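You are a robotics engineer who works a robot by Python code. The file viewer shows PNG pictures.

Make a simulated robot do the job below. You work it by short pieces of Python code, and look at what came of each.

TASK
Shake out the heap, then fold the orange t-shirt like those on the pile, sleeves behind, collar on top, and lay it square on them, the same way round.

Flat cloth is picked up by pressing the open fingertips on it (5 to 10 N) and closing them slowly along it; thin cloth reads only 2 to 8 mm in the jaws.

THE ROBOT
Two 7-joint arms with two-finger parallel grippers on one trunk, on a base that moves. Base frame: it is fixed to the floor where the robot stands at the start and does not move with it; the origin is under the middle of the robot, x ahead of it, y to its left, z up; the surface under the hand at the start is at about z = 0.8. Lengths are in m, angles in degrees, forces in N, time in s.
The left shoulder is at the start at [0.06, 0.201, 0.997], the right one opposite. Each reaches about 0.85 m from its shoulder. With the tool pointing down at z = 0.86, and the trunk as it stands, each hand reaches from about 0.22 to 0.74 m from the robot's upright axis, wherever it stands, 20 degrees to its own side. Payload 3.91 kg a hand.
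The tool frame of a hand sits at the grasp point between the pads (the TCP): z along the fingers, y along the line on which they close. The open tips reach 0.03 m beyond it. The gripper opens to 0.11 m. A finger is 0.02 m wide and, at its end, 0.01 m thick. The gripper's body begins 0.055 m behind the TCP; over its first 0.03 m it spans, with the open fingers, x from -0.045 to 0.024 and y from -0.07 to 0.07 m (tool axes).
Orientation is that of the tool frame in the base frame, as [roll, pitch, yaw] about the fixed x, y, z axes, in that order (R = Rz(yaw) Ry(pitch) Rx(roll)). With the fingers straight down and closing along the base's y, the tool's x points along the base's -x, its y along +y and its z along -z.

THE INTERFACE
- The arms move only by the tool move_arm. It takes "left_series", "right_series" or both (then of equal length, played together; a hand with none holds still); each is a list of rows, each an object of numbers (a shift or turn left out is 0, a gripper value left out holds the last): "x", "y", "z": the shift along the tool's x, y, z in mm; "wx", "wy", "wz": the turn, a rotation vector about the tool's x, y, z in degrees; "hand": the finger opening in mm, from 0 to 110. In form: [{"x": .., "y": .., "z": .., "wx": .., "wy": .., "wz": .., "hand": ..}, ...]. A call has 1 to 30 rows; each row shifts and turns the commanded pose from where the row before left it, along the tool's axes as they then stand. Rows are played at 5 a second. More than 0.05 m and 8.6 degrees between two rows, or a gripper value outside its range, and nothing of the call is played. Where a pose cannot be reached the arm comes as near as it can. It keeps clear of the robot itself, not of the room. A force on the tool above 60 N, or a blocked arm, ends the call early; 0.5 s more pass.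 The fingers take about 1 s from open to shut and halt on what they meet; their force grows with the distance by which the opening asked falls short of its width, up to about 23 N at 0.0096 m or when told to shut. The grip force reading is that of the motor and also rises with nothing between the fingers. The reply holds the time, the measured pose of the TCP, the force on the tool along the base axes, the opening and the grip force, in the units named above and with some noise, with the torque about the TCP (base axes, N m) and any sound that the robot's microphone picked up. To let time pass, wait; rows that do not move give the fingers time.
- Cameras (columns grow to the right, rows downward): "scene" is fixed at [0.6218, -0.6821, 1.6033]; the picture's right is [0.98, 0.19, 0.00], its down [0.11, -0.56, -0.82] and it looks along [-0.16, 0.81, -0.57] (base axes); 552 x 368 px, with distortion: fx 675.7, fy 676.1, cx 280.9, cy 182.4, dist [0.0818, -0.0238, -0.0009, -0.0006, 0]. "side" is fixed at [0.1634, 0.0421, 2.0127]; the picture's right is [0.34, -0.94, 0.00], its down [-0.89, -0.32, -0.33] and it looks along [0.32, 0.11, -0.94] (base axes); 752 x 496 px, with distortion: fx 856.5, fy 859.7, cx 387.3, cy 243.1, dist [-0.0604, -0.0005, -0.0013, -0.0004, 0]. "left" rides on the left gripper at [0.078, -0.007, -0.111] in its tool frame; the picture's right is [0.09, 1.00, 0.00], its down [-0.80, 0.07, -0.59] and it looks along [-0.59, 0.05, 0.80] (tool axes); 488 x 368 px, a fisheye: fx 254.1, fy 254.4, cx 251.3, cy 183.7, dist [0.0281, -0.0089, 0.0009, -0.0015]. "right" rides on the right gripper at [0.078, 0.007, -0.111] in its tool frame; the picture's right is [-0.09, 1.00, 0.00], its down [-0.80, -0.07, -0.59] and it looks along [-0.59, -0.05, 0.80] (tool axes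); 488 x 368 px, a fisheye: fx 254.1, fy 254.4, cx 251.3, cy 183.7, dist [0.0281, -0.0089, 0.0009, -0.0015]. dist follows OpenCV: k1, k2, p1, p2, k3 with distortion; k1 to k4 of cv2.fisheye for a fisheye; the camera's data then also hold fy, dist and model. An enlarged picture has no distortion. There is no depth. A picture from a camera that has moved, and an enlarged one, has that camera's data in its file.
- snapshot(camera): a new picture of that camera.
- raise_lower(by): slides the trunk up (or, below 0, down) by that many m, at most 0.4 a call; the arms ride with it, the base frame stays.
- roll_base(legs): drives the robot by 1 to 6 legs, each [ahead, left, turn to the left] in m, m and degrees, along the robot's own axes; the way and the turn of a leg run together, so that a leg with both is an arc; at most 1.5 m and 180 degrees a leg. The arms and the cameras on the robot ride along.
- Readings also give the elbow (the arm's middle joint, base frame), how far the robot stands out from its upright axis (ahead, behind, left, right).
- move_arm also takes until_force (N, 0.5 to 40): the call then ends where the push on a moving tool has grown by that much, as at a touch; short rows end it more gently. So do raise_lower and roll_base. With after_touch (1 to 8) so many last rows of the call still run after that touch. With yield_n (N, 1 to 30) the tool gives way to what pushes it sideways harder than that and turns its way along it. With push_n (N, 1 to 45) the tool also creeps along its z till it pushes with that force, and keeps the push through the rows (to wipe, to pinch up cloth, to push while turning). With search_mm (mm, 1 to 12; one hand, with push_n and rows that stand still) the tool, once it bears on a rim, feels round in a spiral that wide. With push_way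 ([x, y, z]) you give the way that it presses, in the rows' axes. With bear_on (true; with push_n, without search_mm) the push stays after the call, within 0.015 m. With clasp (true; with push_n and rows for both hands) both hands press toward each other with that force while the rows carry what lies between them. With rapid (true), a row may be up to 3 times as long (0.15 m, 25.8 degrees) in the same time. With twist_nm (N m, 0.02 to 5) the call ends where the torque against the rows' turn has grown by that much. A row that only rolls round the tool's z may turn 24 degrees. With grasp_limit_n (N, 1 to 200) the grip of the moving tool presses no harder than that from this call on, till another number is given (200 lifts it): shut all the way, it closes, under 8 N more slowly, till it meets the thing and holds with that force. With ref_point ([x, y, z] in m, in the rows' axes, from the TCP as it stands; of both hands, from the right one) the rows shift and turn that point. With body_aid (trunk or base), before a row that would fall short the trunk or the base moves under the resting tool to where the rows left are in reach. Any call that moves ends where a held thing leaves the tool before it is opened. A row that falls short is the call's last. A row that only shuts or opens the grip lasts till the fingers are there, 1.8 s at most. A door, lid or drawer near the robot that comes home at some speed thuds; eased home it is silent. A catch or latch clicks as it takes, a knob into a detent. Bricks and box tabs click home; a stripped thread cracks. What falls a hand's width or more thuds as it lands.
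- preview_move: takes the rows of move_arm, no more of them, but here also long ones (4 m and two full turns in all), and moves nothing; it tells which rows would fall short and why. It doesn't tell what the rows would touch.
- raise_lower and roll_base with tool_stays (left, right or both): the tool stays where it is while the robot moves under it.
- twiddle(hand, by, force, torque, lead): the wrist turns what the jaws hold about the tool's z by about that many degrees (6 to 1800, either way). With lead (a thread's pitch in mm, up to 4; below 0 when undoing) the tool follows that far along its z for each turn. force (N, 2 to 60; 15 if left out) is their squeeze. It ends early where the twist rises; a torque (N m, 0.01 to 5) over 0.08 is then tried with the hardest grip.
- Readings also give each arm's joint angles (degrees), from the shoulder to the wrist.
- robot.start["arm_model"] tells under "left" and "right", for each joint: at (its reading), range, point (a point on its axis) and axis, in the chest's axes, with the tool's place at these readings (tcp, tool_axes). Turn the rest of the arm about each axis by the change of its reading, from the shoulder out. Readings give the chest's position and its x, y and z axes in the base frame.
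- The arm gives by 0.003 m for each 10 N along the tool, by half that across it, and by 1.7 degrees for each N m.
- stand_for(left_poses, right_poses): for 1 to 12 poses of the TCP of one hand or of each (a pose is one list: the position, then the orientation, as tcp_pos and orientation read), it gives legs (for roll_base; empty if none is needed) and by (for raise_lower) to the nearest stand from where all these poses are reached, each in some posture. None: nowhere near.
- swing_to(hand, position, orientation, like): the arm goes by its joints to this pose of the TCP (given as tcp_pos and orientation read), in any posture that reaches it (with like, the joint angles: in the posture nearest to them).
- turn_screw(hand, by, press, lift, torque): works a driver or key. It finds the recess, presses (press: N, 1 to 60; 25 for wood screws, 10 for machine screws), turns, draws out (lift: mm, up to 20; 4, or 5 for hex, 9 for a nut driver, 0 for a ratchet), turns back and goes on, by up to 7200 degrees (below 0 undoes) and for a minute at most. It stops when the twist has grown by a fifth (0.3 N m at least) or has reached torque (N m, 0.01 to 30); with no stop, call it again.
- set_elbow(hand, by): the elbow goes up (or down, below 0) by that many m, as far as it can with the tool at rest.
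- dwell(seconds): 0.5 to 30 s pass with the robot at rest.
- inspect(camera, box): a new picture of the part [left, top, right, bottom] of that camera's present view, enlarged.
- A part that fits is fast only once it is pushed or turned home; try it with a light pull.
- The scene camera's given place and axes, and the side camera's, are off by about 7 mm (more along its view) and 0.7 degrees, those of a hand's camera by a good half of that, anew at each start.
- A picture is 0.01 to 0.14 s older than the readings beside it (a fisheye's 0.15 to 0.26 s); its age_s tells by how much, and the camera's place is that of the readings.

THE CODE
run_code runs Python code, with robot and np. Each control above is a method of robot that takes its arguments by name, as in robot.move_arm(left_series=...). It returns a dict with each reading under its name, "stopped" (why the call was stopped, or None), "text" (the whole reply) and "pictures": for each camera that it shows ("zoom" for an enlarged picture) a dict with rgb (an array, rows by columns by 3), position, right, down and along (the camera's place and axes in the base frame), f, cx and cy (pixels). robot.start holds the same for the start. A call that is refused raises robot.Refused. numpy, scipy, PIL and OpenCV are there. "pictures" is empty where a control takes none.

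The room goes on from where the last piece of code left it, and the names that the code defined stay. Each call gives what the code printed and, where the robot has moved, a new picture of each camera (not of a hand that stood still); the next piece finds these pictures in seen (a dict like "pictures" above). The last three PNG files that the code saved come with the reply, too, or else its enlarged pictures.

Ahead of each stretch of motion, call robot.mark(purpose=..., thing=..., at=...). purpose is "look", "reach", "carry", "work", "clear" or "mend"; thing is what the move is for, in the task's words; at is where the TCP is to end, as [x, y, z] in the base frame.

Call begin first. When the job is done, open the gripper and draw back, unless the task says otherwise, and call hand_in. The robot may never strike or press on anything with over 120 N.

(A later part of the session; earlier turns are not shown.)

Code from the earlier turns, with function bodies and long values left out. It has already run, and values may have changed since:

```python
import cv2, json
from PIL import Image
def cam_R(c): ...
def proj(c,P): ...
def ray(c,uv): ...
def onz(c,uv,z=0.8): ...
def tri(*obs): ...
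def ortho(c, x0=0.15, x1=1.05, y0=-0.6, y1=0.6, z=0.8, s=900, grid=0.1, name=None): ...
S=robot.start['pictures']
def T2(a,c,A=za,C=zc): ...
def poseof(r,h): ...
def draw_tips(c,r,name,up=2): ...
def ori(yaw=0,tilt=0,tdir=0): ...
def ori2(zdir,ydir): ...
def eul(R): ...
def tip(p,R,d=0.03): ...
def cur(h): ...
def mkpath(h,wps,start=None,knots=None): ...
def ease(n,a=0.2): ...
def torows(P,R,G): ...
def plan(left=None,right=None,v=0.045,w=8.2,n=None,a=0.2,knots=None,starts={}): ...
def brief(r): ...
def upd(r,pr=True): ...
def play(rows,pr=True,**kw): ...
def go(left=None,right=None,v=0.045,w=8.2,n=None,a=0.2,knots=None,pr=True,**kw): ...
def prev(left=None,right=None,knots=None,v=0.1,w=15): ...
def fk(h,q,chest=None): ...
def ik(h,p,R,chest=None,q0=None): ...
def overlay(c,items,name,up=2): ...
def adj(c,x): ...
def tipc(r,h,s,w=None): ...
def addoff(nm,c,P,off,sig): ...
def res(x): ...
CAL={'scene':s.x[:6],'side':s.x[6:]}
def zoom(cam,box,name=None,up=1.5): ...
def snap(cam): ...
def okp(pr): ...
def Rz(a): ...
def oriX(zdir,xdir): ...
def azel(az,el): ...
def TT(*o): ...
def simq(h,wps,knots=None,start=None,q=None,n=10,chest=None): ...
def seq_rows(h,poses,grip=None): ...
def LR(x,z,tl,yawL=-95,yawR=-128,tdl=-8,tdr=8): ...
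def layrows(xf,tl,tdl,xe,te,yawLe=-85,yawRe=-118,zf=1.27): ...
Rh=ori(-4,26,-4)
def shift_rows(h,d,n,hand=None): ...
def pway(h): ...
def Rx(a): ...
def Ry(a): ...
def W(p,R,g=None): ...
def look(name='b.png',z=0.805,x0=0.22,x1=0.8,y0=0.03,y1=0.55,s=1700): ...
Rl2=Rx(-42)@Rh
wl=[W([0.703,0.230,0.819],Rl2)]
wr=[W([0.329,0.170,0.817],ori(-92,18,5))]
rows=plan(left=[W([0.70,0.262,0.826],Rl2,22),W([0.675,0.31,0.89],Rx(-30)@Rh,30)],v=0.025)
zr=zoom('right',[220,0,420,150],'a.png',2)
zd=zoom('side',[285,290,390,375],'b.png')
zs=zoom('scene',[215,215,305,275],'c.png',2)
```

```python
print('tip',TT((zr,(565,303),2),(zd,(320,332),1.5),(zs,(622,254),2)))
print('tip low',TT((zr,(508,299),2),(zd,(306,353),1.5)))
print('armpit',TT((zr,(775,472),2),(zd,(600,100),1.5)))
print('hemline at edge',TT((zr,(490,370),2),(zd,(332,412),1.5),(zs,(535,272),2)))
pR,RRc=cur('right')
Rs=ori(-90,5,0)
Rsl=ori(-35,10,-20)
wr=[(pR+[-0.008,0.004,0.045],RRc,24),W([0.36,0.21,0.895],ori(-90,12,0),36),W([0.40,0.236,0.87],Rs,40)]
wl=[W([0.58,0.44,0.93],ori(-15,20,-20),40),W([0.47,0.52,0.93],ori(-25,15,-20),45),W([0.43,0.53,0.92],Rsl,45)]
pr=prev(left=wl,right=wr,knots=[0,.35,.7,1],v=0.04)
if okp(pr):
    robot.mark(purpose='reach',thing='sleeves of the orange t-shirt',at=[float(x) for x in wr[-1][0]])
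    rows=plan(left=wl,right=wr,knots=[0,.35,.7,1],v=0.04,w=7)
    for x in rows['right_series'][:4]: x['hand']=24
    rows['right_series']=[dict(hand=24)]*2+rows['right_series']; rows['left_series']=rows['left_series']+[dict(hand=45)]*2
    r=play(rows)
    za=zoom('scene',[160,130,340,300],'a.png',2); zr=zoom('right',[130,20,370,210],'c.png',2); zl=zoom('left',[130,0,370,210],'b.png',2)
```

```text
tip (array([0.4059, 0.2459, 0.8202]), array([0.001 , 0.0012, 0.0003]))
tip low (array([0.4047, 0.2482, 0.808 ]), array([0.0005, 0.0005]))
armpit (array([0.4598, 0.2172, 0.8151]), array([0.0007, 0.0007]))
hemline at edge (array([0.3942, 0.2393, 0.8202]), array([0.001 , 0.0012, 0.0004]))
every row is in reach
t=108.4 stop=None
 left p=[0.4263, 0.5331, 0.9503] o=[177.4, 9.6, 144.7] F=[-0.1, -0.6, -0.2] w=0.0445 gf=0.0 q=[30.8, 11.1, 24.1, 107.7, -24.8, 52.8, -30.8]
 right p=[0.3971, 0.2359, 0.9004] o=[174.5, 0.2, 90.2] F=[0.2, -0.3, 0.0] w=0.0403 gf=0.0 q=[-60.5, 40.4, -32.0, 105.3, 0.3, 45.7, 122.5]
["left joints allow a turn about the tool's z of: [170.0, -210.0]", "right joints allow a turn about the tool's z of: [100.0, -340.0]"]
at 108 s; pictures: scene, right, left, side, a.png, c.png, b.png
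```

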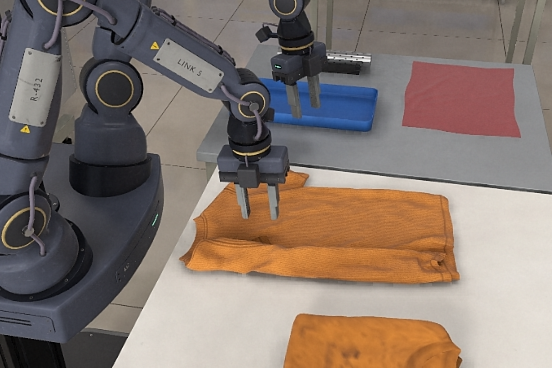

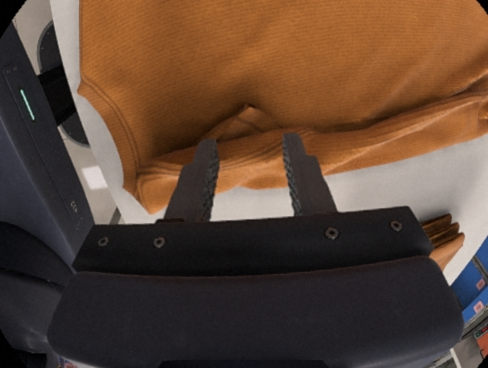

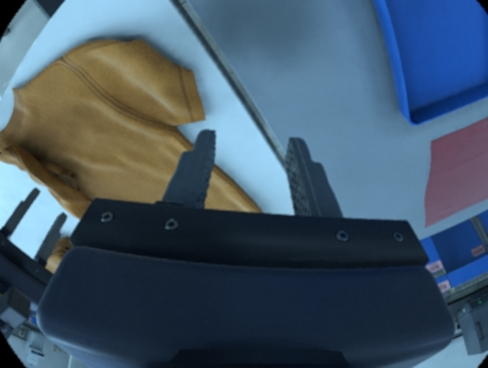

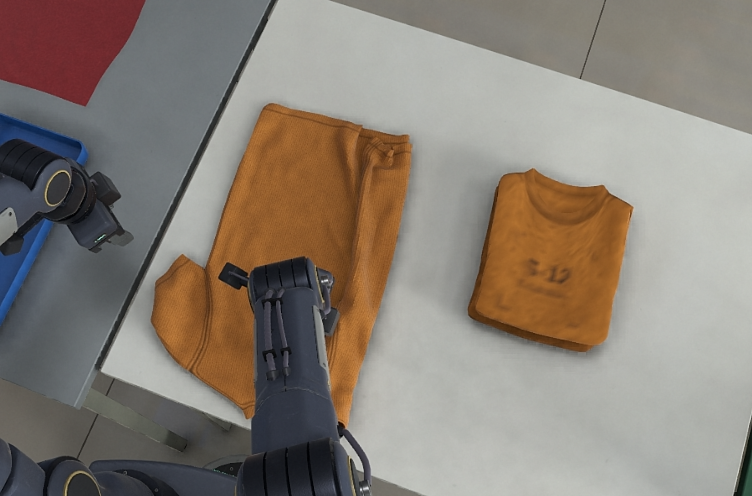

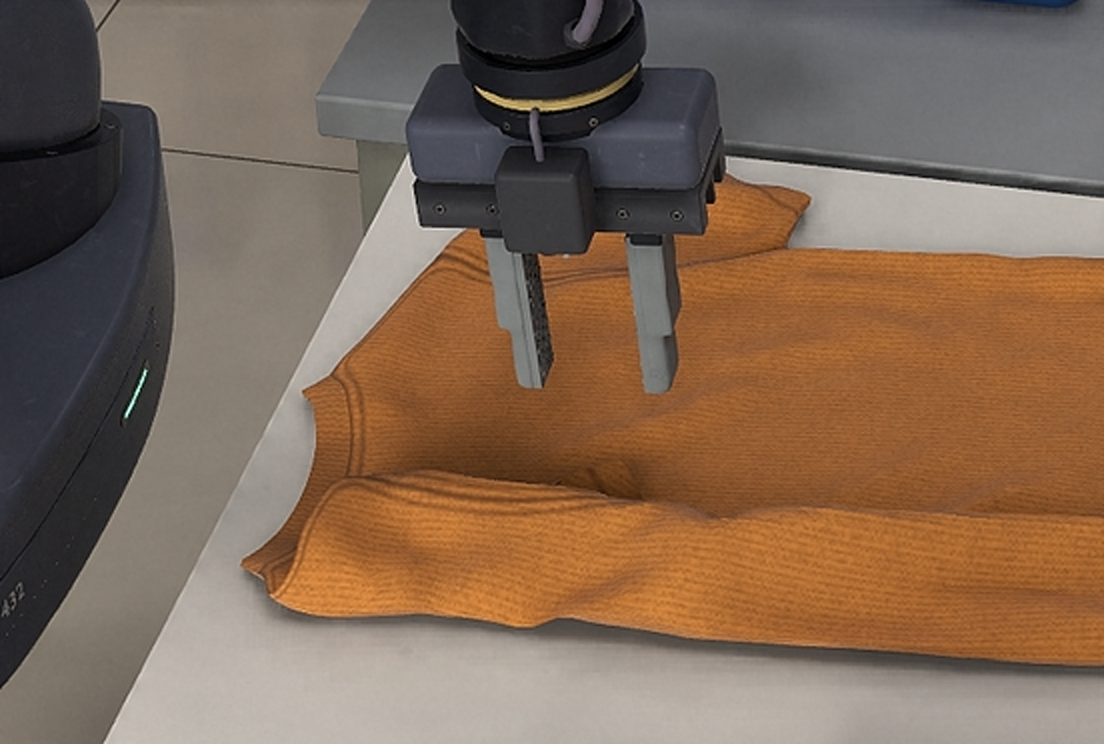

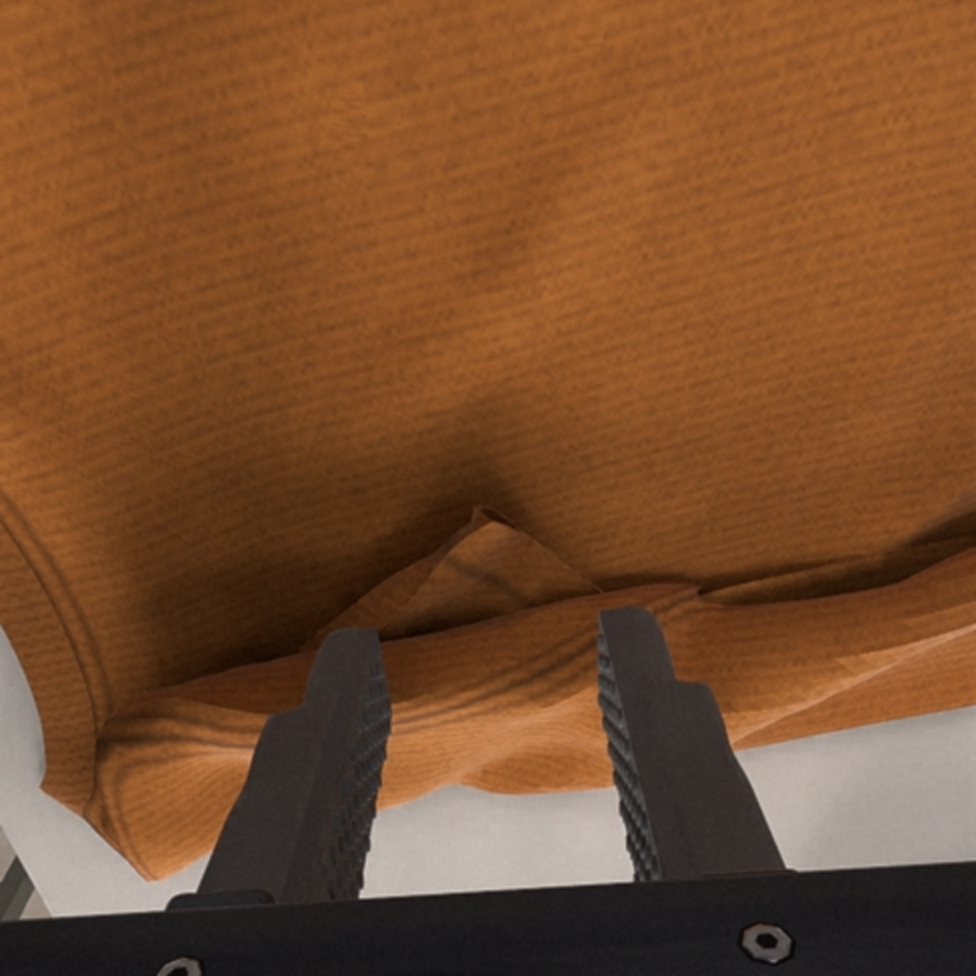

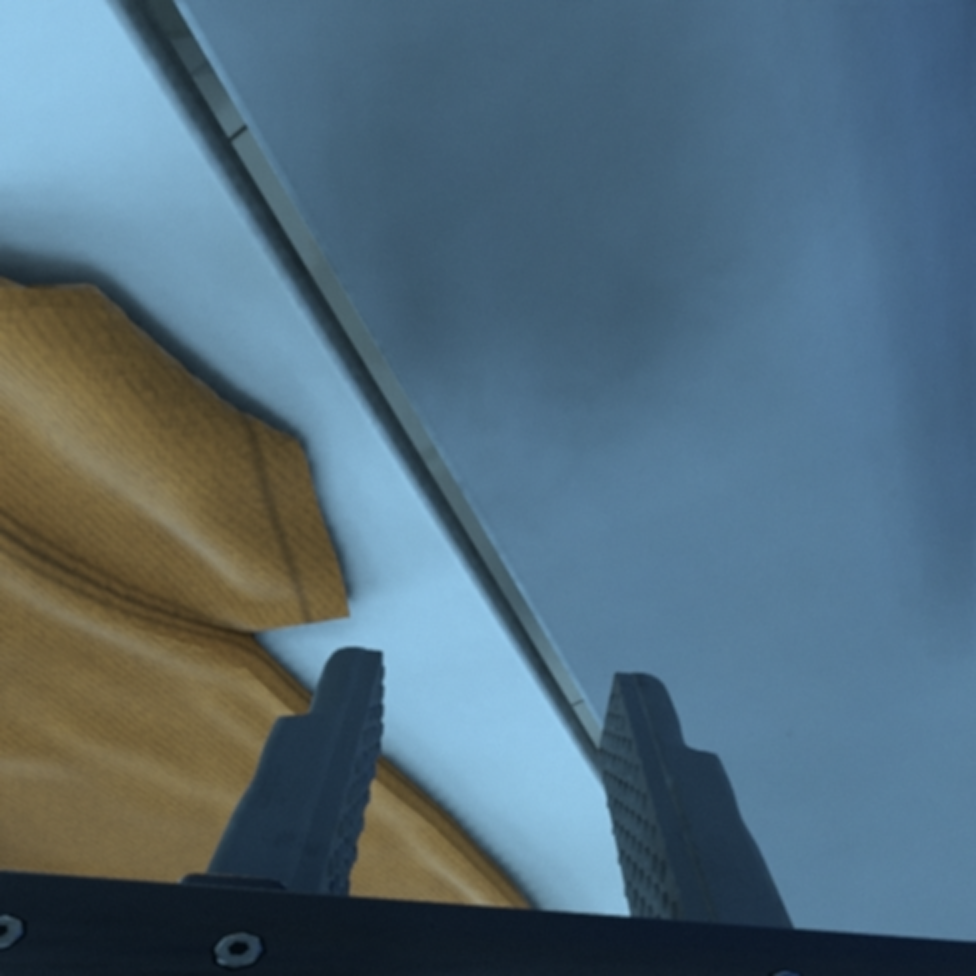

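```python
Rs=ori(-90,0,0)
robot.mark(purpose='reach',thing='right sleeve of the orange t-shirt',at=[0.401,0.236,0.84])
rows=plan(right=[W([0.401,0.2365,0.8095],Rs,40)],v=0.016)
rows['right_series']+=[dict(hand=g) for g in (32,24,16,8,0,0,0)]
r=play(rows)
zr=zoom('right',[170,50,330,200],'c.png',2); za=zoom('scene',[200,190,310,280],'a.png',2)
```

```text
t=126.7 stop=None
 left p=[0.4263, 0.5331, 0.9502] o=[177.4, 9.6, 144.7] F=[0.0, -0.3, -0.3] w=0.0445 gf=0.0 q=[30.8, 11.0, 24.1, 107.7, -24.8, 52.8, -30.8]
 right p=[0.4008, 0.2364, 0.8397] o=[-179.6, 0.1, 89.8] F=[0.2, 0.0, -0.1] w=0.0029 gf=3.5 q=[-52.5, 48.6, -27.3, 103.4, 4.9, 42.7, 118.0]
["right joints allow a turn about the tool's z of: [100.0, -340.0]"]
at 127 s; pictures: scene, right, side, c.png, a.png
```

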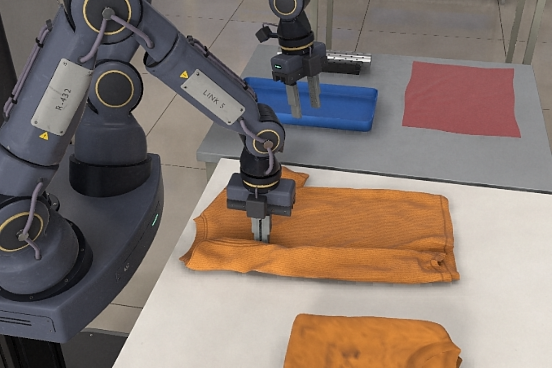

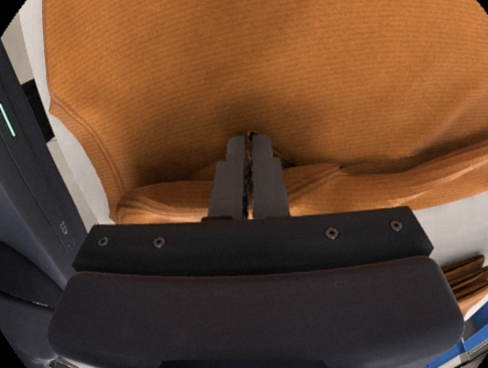

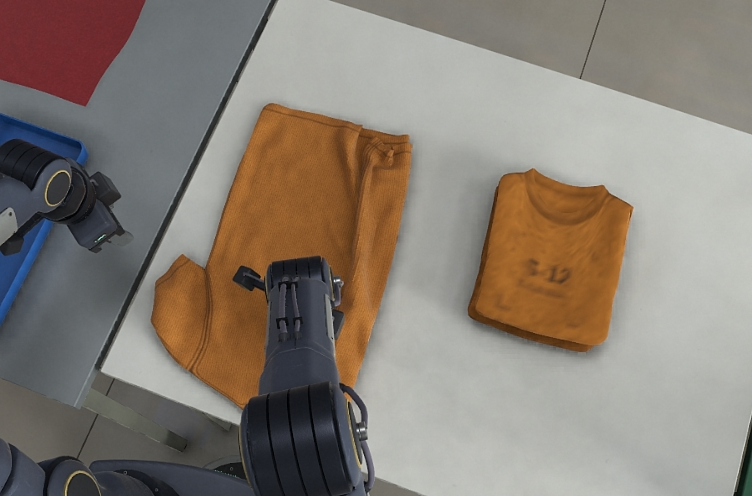

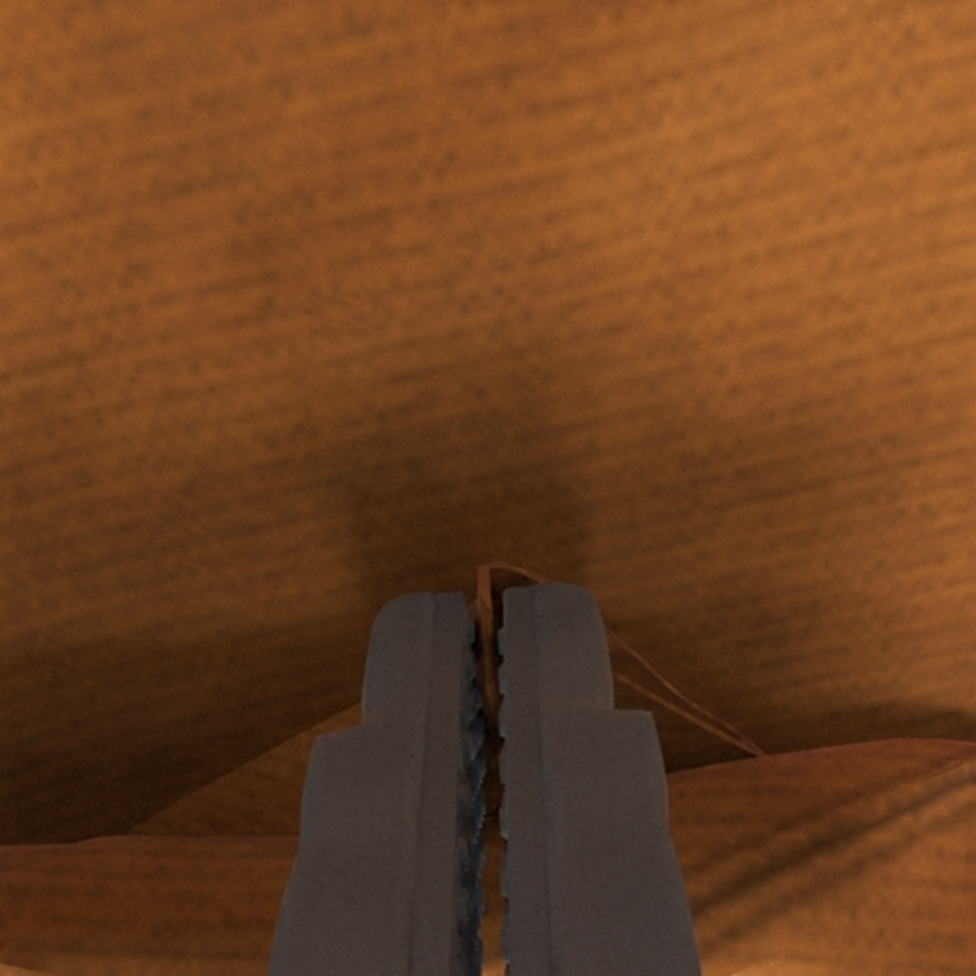

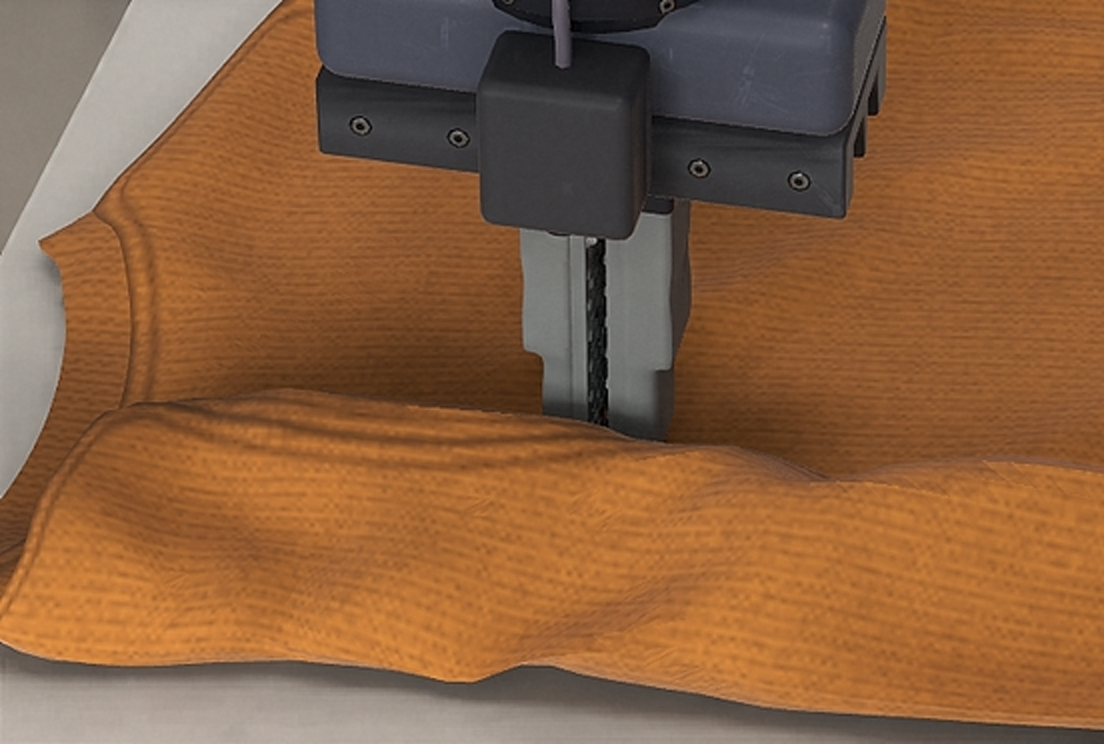

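```python
wr=[W([0.399,0.255,0.826],Rs,0),W([0.393,0.297,0.824],Rs,0)]
robot.mark(purpose='work',thing='right sleeve of the orange t-shirt: lay it flat on the back',at=[float(x) for x in wr[-1][0]])
r=go(right=wr,v=0.012)
zr=zoom('right',[110,20,400,215],'c.png',2); za=zoom('scene',[170,170,330,290],'a.png',2); zl=zoom('left',[0,60,180,230],'b.png',2)
```

```text
t=128.6 stop=None
 left p=[0.4263, 0.5332, 0.9502] o=[177.4, 9.6, 144.7] F=[0.0, -0.2, -0.3] w=0.0445 gf=0.2 q=[30.7, 11.0, 24.1, 107.7, -24.8, 52.8, -30.7]
 right p=[0.3926, 0.2968, 0.8538] o=[179.6, -0.3, 90.3] F=[0.3, -0.2, -0.2] w=0.0029 gf=3.6 q=[-58.3, 51.8, -26.1, 97.2, 6.6, 46.8, 123.8]
["right joints allow a turn about the tool's z of: [90.0, -350.0]"]
at 129 s; pictures: scene, right, side, c.png, a.png, b.png
```

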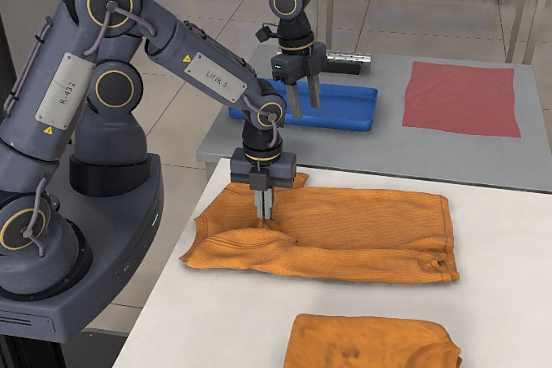

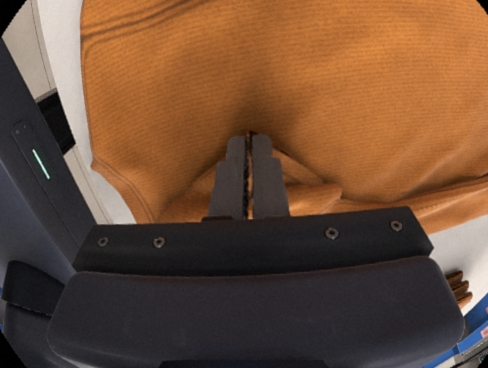

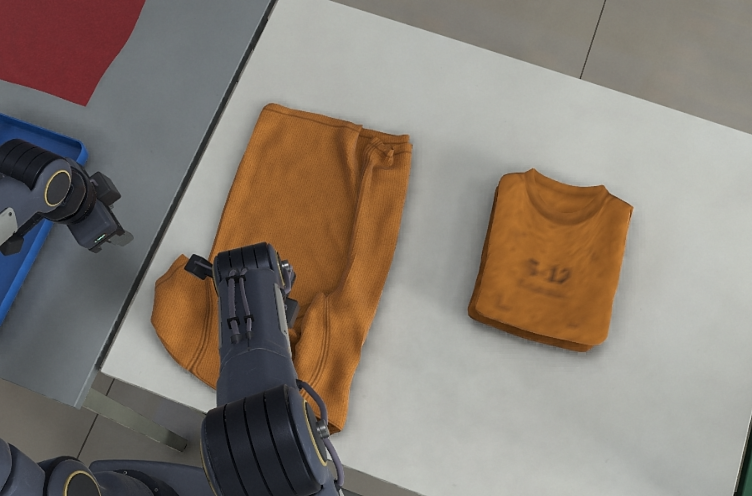

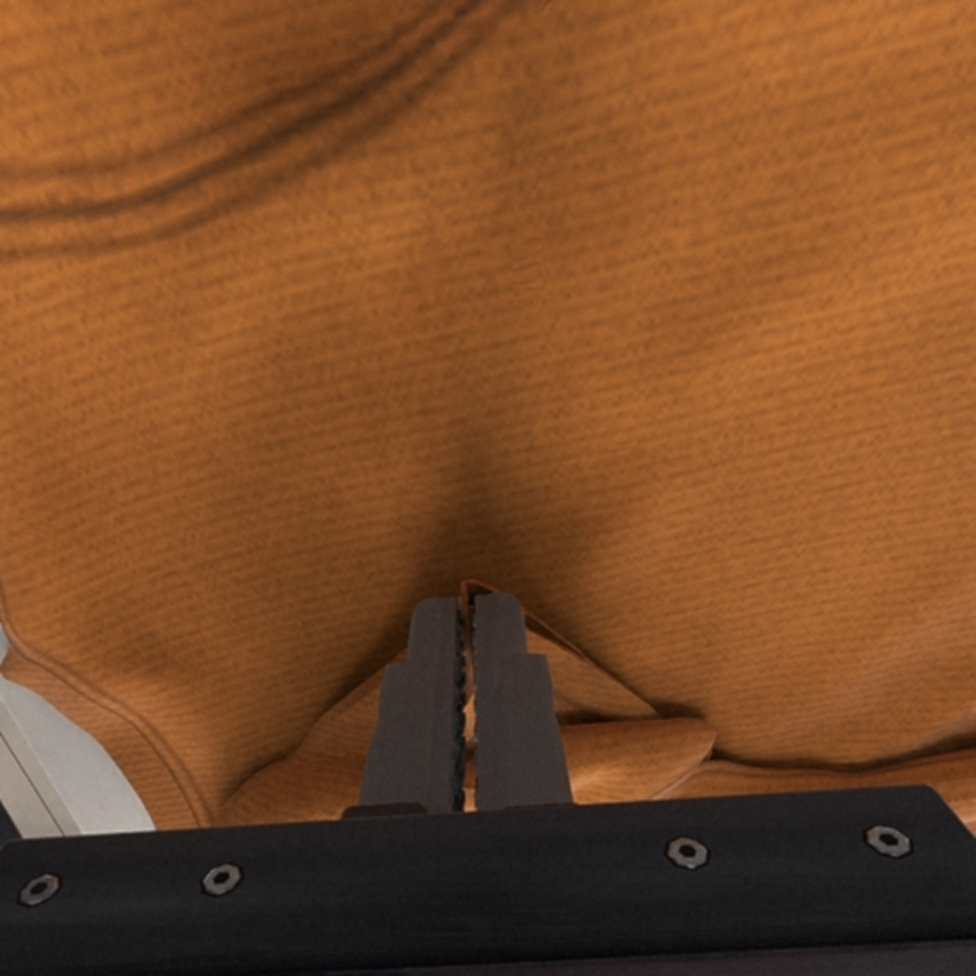

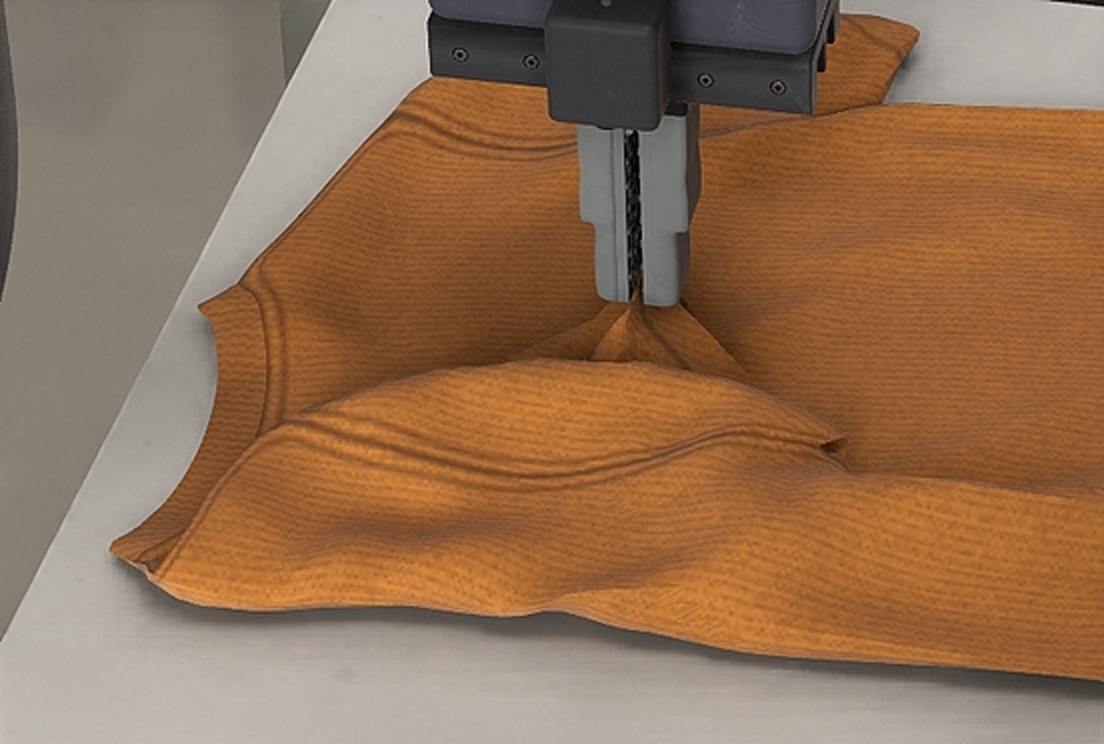

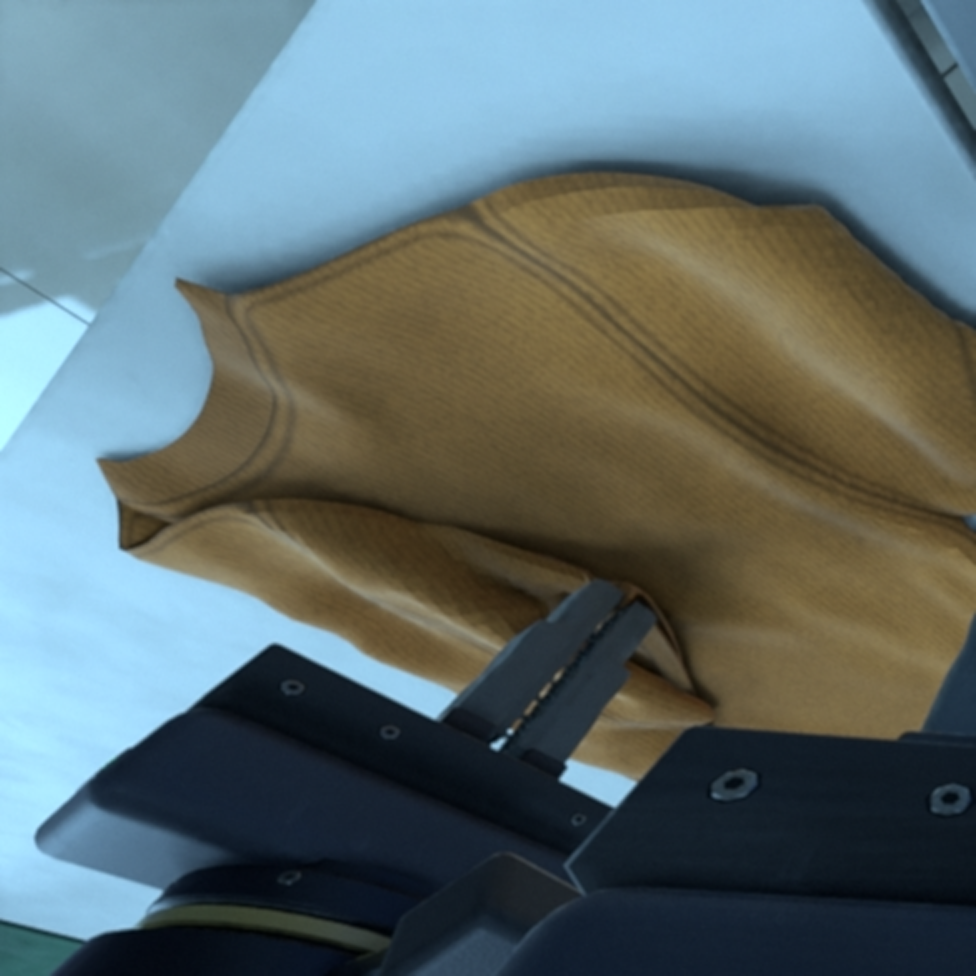

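```python
r=go(right=[W([0.387,0.316,0.819],Rs,0)],v=0.01,pr=False)
Rq=ori(0,0,0)
wr=[W([0.387,0.318,0.85],Rs,22),W([0.42,0.20,0.93],ori(-60,5,0),35),W([0.50,0.06,0.97],ori(-20,10,0),44)]
wl=[W([0.425,0.53,0.92],ori(-33,10,-20),45),W([0.40,0.505,0.91],ori(-18,5,-20),45),W([0.372,0.472,0.86],Rq,45)]
robot.mark(purpose='reach',thing='left sleeve of the orange t-shirt',at=[0.372,0.472,0.835])
rows=plan(left=wl,right=wr,knots=[0,.2,.6,1],v=0.04,w=7.5)
for x in rows['right_series'][:4]: x['hand']=22
rows['right_series']=[dict(hand=22)]+rows['right_series']; rows['left_series']=[dict(hand=45)]+rows['left_series']
r=play(rows)
look('b.png'); zl=zoom('left',[110,0,390,210],'c.png',2); za=zoom('scene',[170,130,340,290],'a.png',2)
```

```text
t=135.0 stop=None
 left p=[0.3716, 0.4719, 0.8908] o=[179.9, 0.0, 179.9] F=[0.2, 0.0, 0.3] w=0.0445 gf=0.0 q=[18.3, 15.6, 19.5, 119.5, -33.4, 50.9, 23.0]
 right p=[0.4948, 0.0611, 1.0009] o=[176.7, 9.4, 159.6] F=[0.5, -0.3, -0.2] w=0.0445 gf=0.1 q=[-31.6, 23.5, -22.4, 92.6, -14.9, 59.9, 36.5]
["left joints allow a turn about the tool's z of: [220.0, -160.0]", "right joints allow a turn about the tool's z of: [190.0, -220.0]"]
at 135 s; pictures: scene, right, left, side, b.png, c.png, a.png
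```

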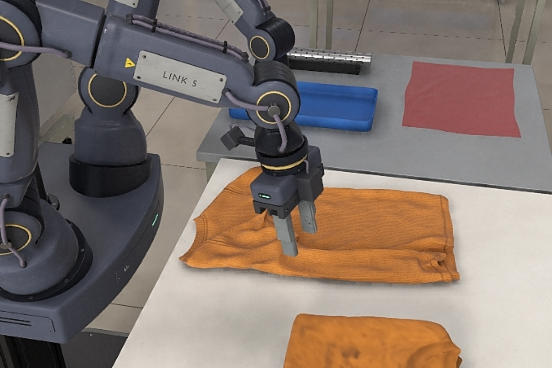

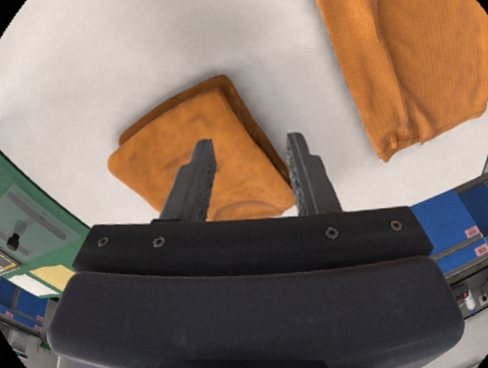

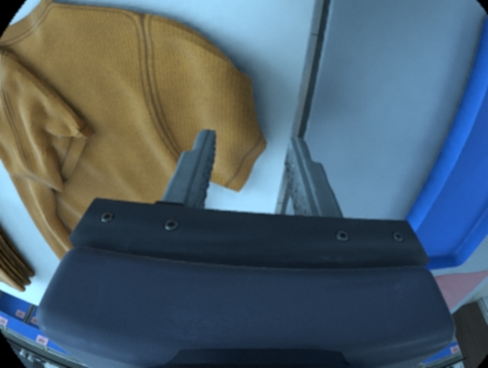

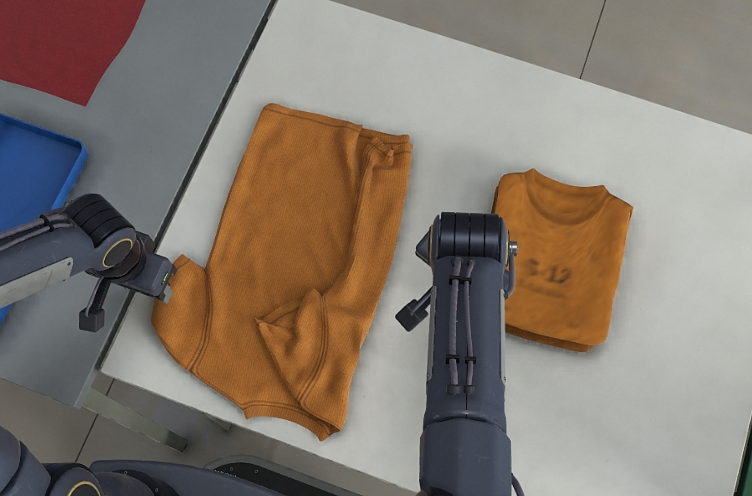

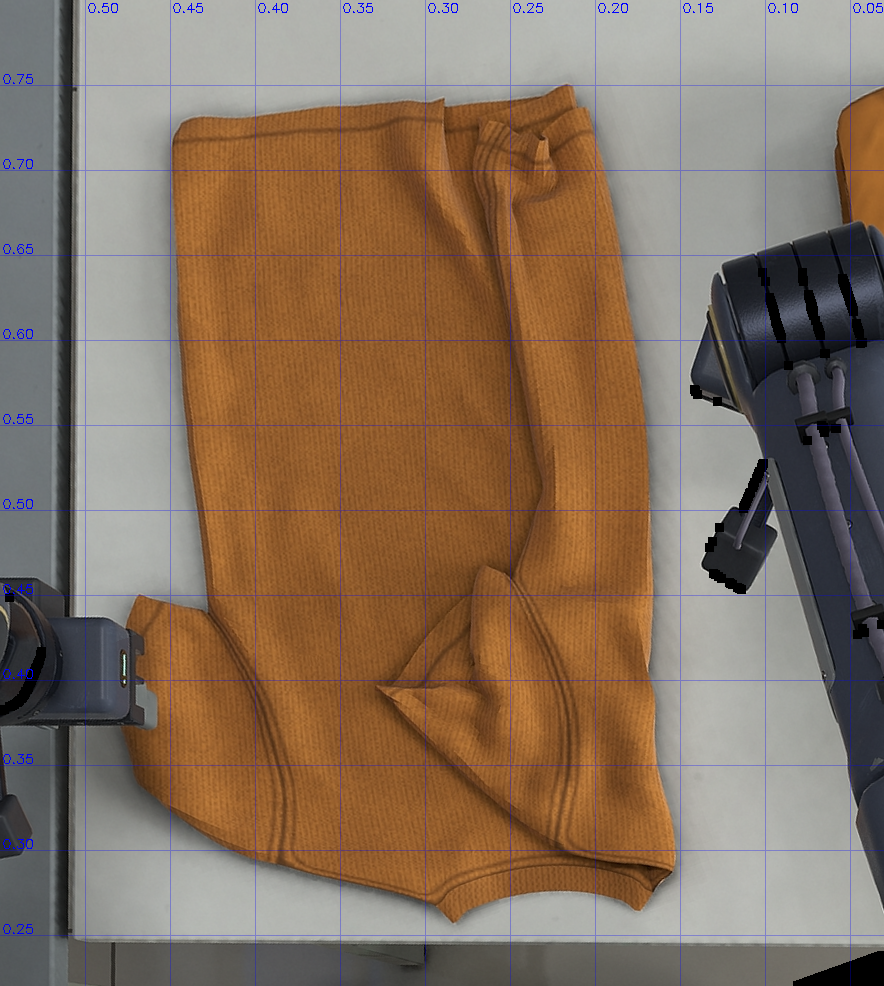

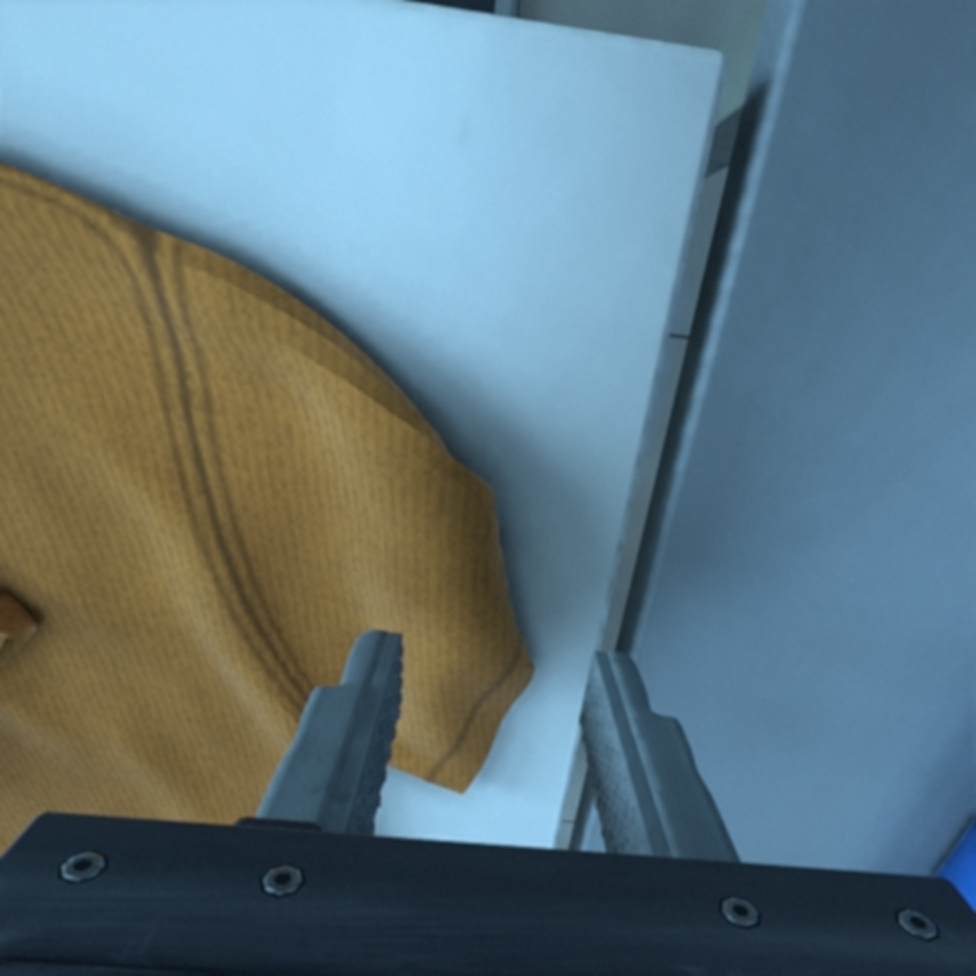

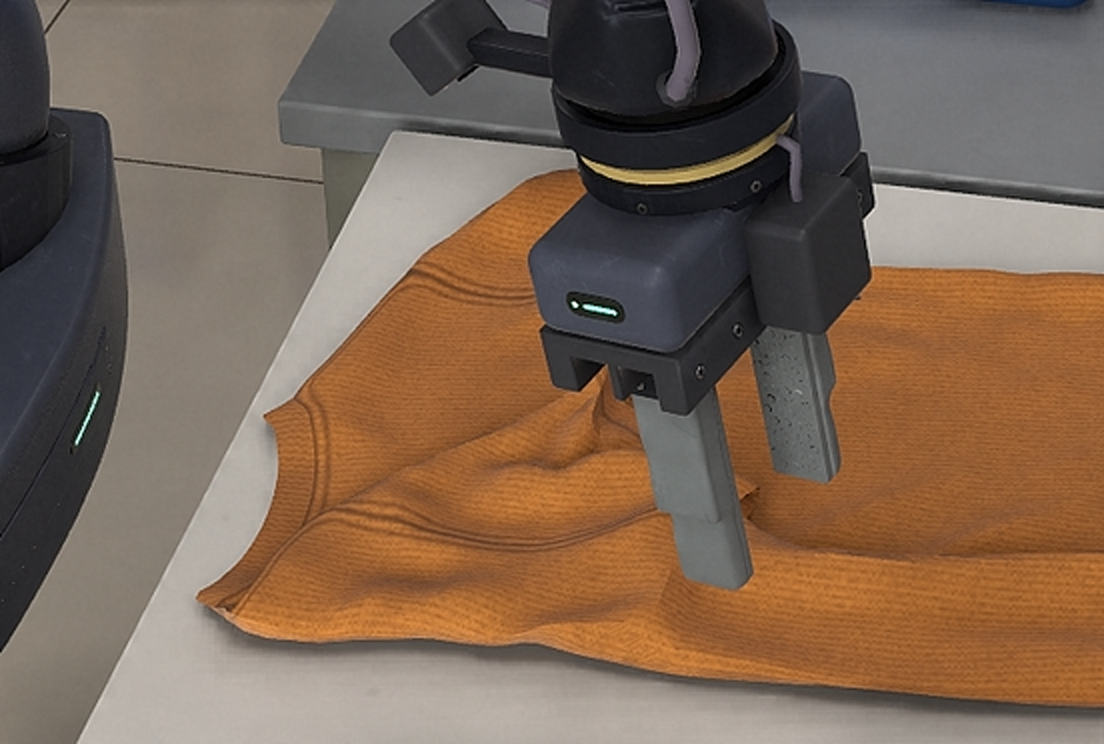

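```python
zs=zoom('scene',[175,205,285,280],'a.png',2)
zd=zoom('side',[245,330,385,445],'b.png')
zl=zoom('left',[0,20,150,200],'c.png',2)
```

```text
at 135 s; pictures: a.png, b.png, c.png
```

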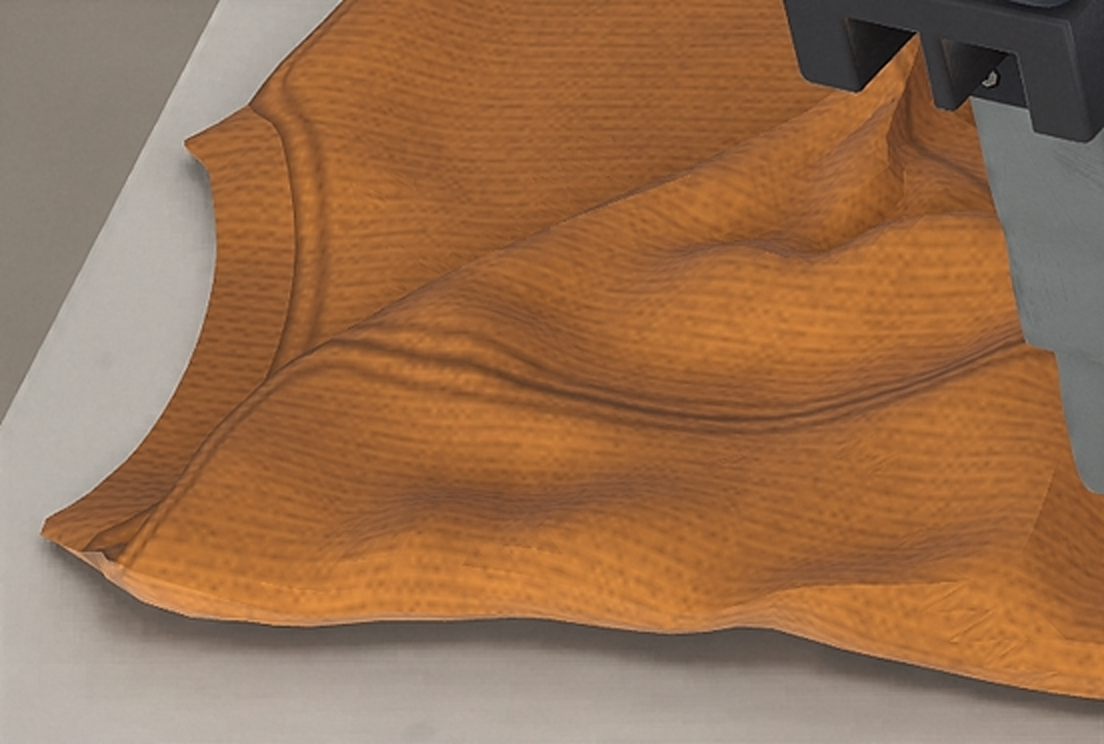

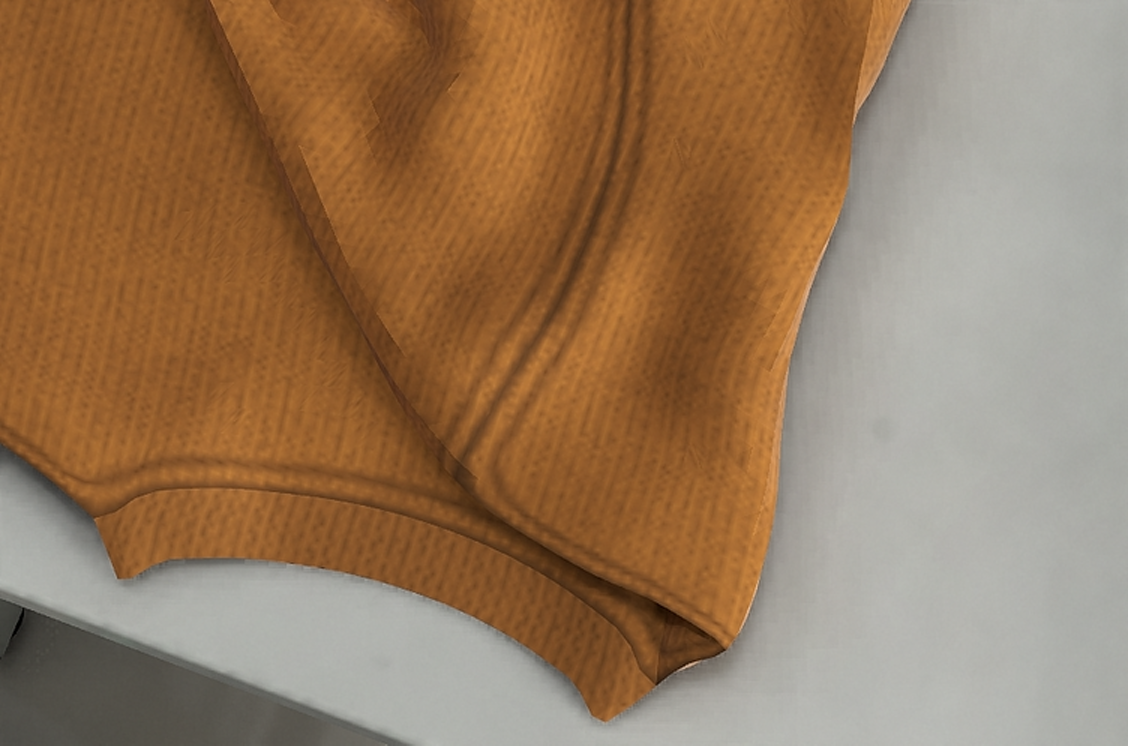

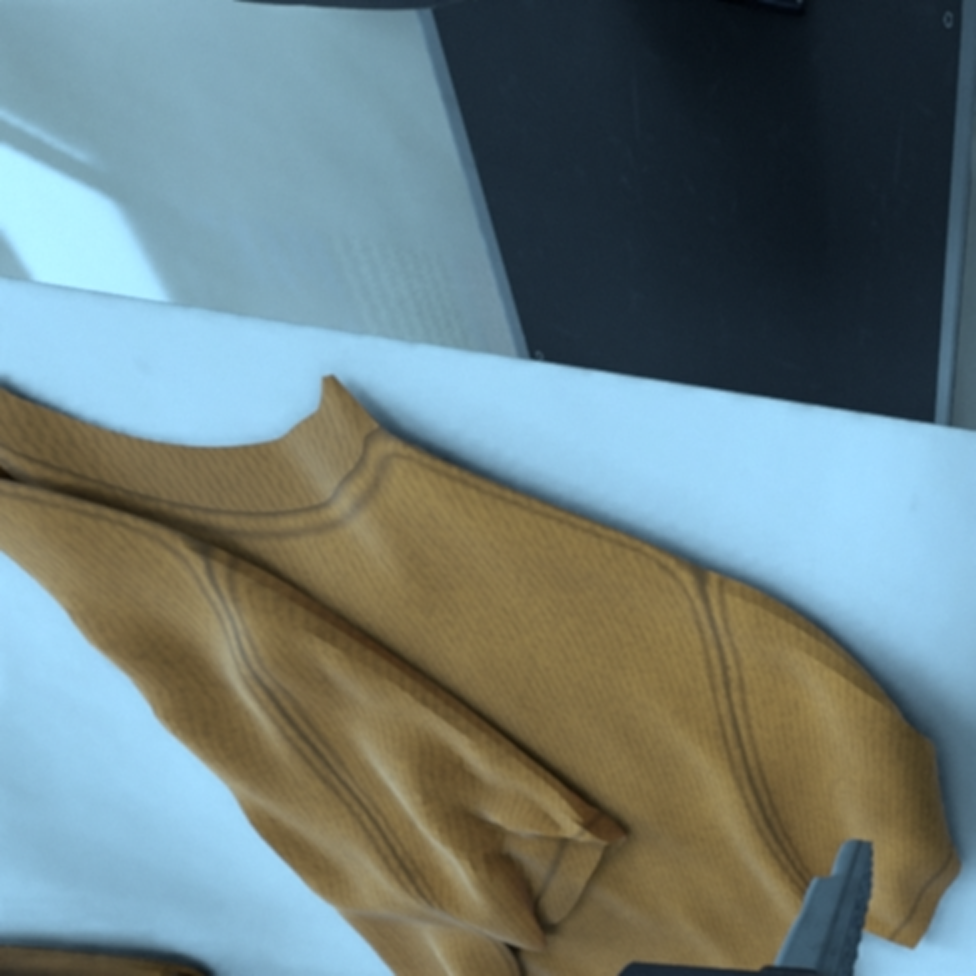

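```python
print('junction',TT((zs,(335,342),2),(zd,(460,465),1.5),(zl,(203,548),2)))
print('collar R',TT((zs,(42,530),2),(zd,(603,720),1.5)),'collar L',TT((zs,(186,143),2),(zd,(118,578),1.5),(zl,(328,377),2)))
Rm=ori(42,0,0)
pt=np.array([0.322,0.228,0.8105])
wr=[W([0.39,0.17,0.92],ori(15,5,0),40),W(pt+[0,0,0.035],Rm,38),W(pt,Rm,38)]
wl=[W([0.372,0.472,0.85],Rq,44),W([0.372,0.471,0.83],Rq,44),W([0.372,0.471,0.812],Rq,44)]
pr=prev(left=wl,right=wr,knots=[0,.45,.82,1],v=0.04)
if okp(pr):
    robot.mark(purpose='mend',thing='right flap of the orange t-shirt, folded too far in',at=[float(x) for x in wr[-1][0]])
    r=go(left=wl,right=wr,knots=[0,.45,.82,1],v=0.035,w=7.5,pr=False)
    r=play({'right_series':[dict(hand=0)]})
    zr=zoom('right',[150,30,350,210],'c.png',2); za=zoom('scene',[170,150,320,280],'a.png',2); zl=zoom('left',[150,30,350,210],'b.png',2)
```

```text
junction (array([0.3015, 0.2234, 0.812 ]), array([0.0026, 0.0028, 0.0045]))
collar R (array([0.2642, 0.1736, 0.8047]), array([0.0002, 0.0002])) collar L (array([0.2556, 0.2845, 0.805 ]), array([0.0007, 0.0019, 0.0019]))
every row is in reach
t=139.1 stop=None
 left p=[0.3721, 0.4708, 0.8418] o=[-180.0, 0.0, 179.9] F=[0.1, 0.0, 0.4] w=0.0445 gf=0.1 q=[19.6, 23.0, 18.2, 121.7, -41.6, 43.3, 29.7]
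 right p=[0.3215, 0.2277, 0.8395] o=[-179.9, -0.3, -137.9] F=[0.5, -0.2, 0.4] w=0.0031 gf=22.8 q=[-41.9, 39.0, -4.2, 118.4, -21.8, 37.6, 15.4]
["right joints allow a turn about the tool's z of: [230.0, -220.0]"]
at 139 s; pictures: scene, right, left, side, c.png, a.png, b.png
```

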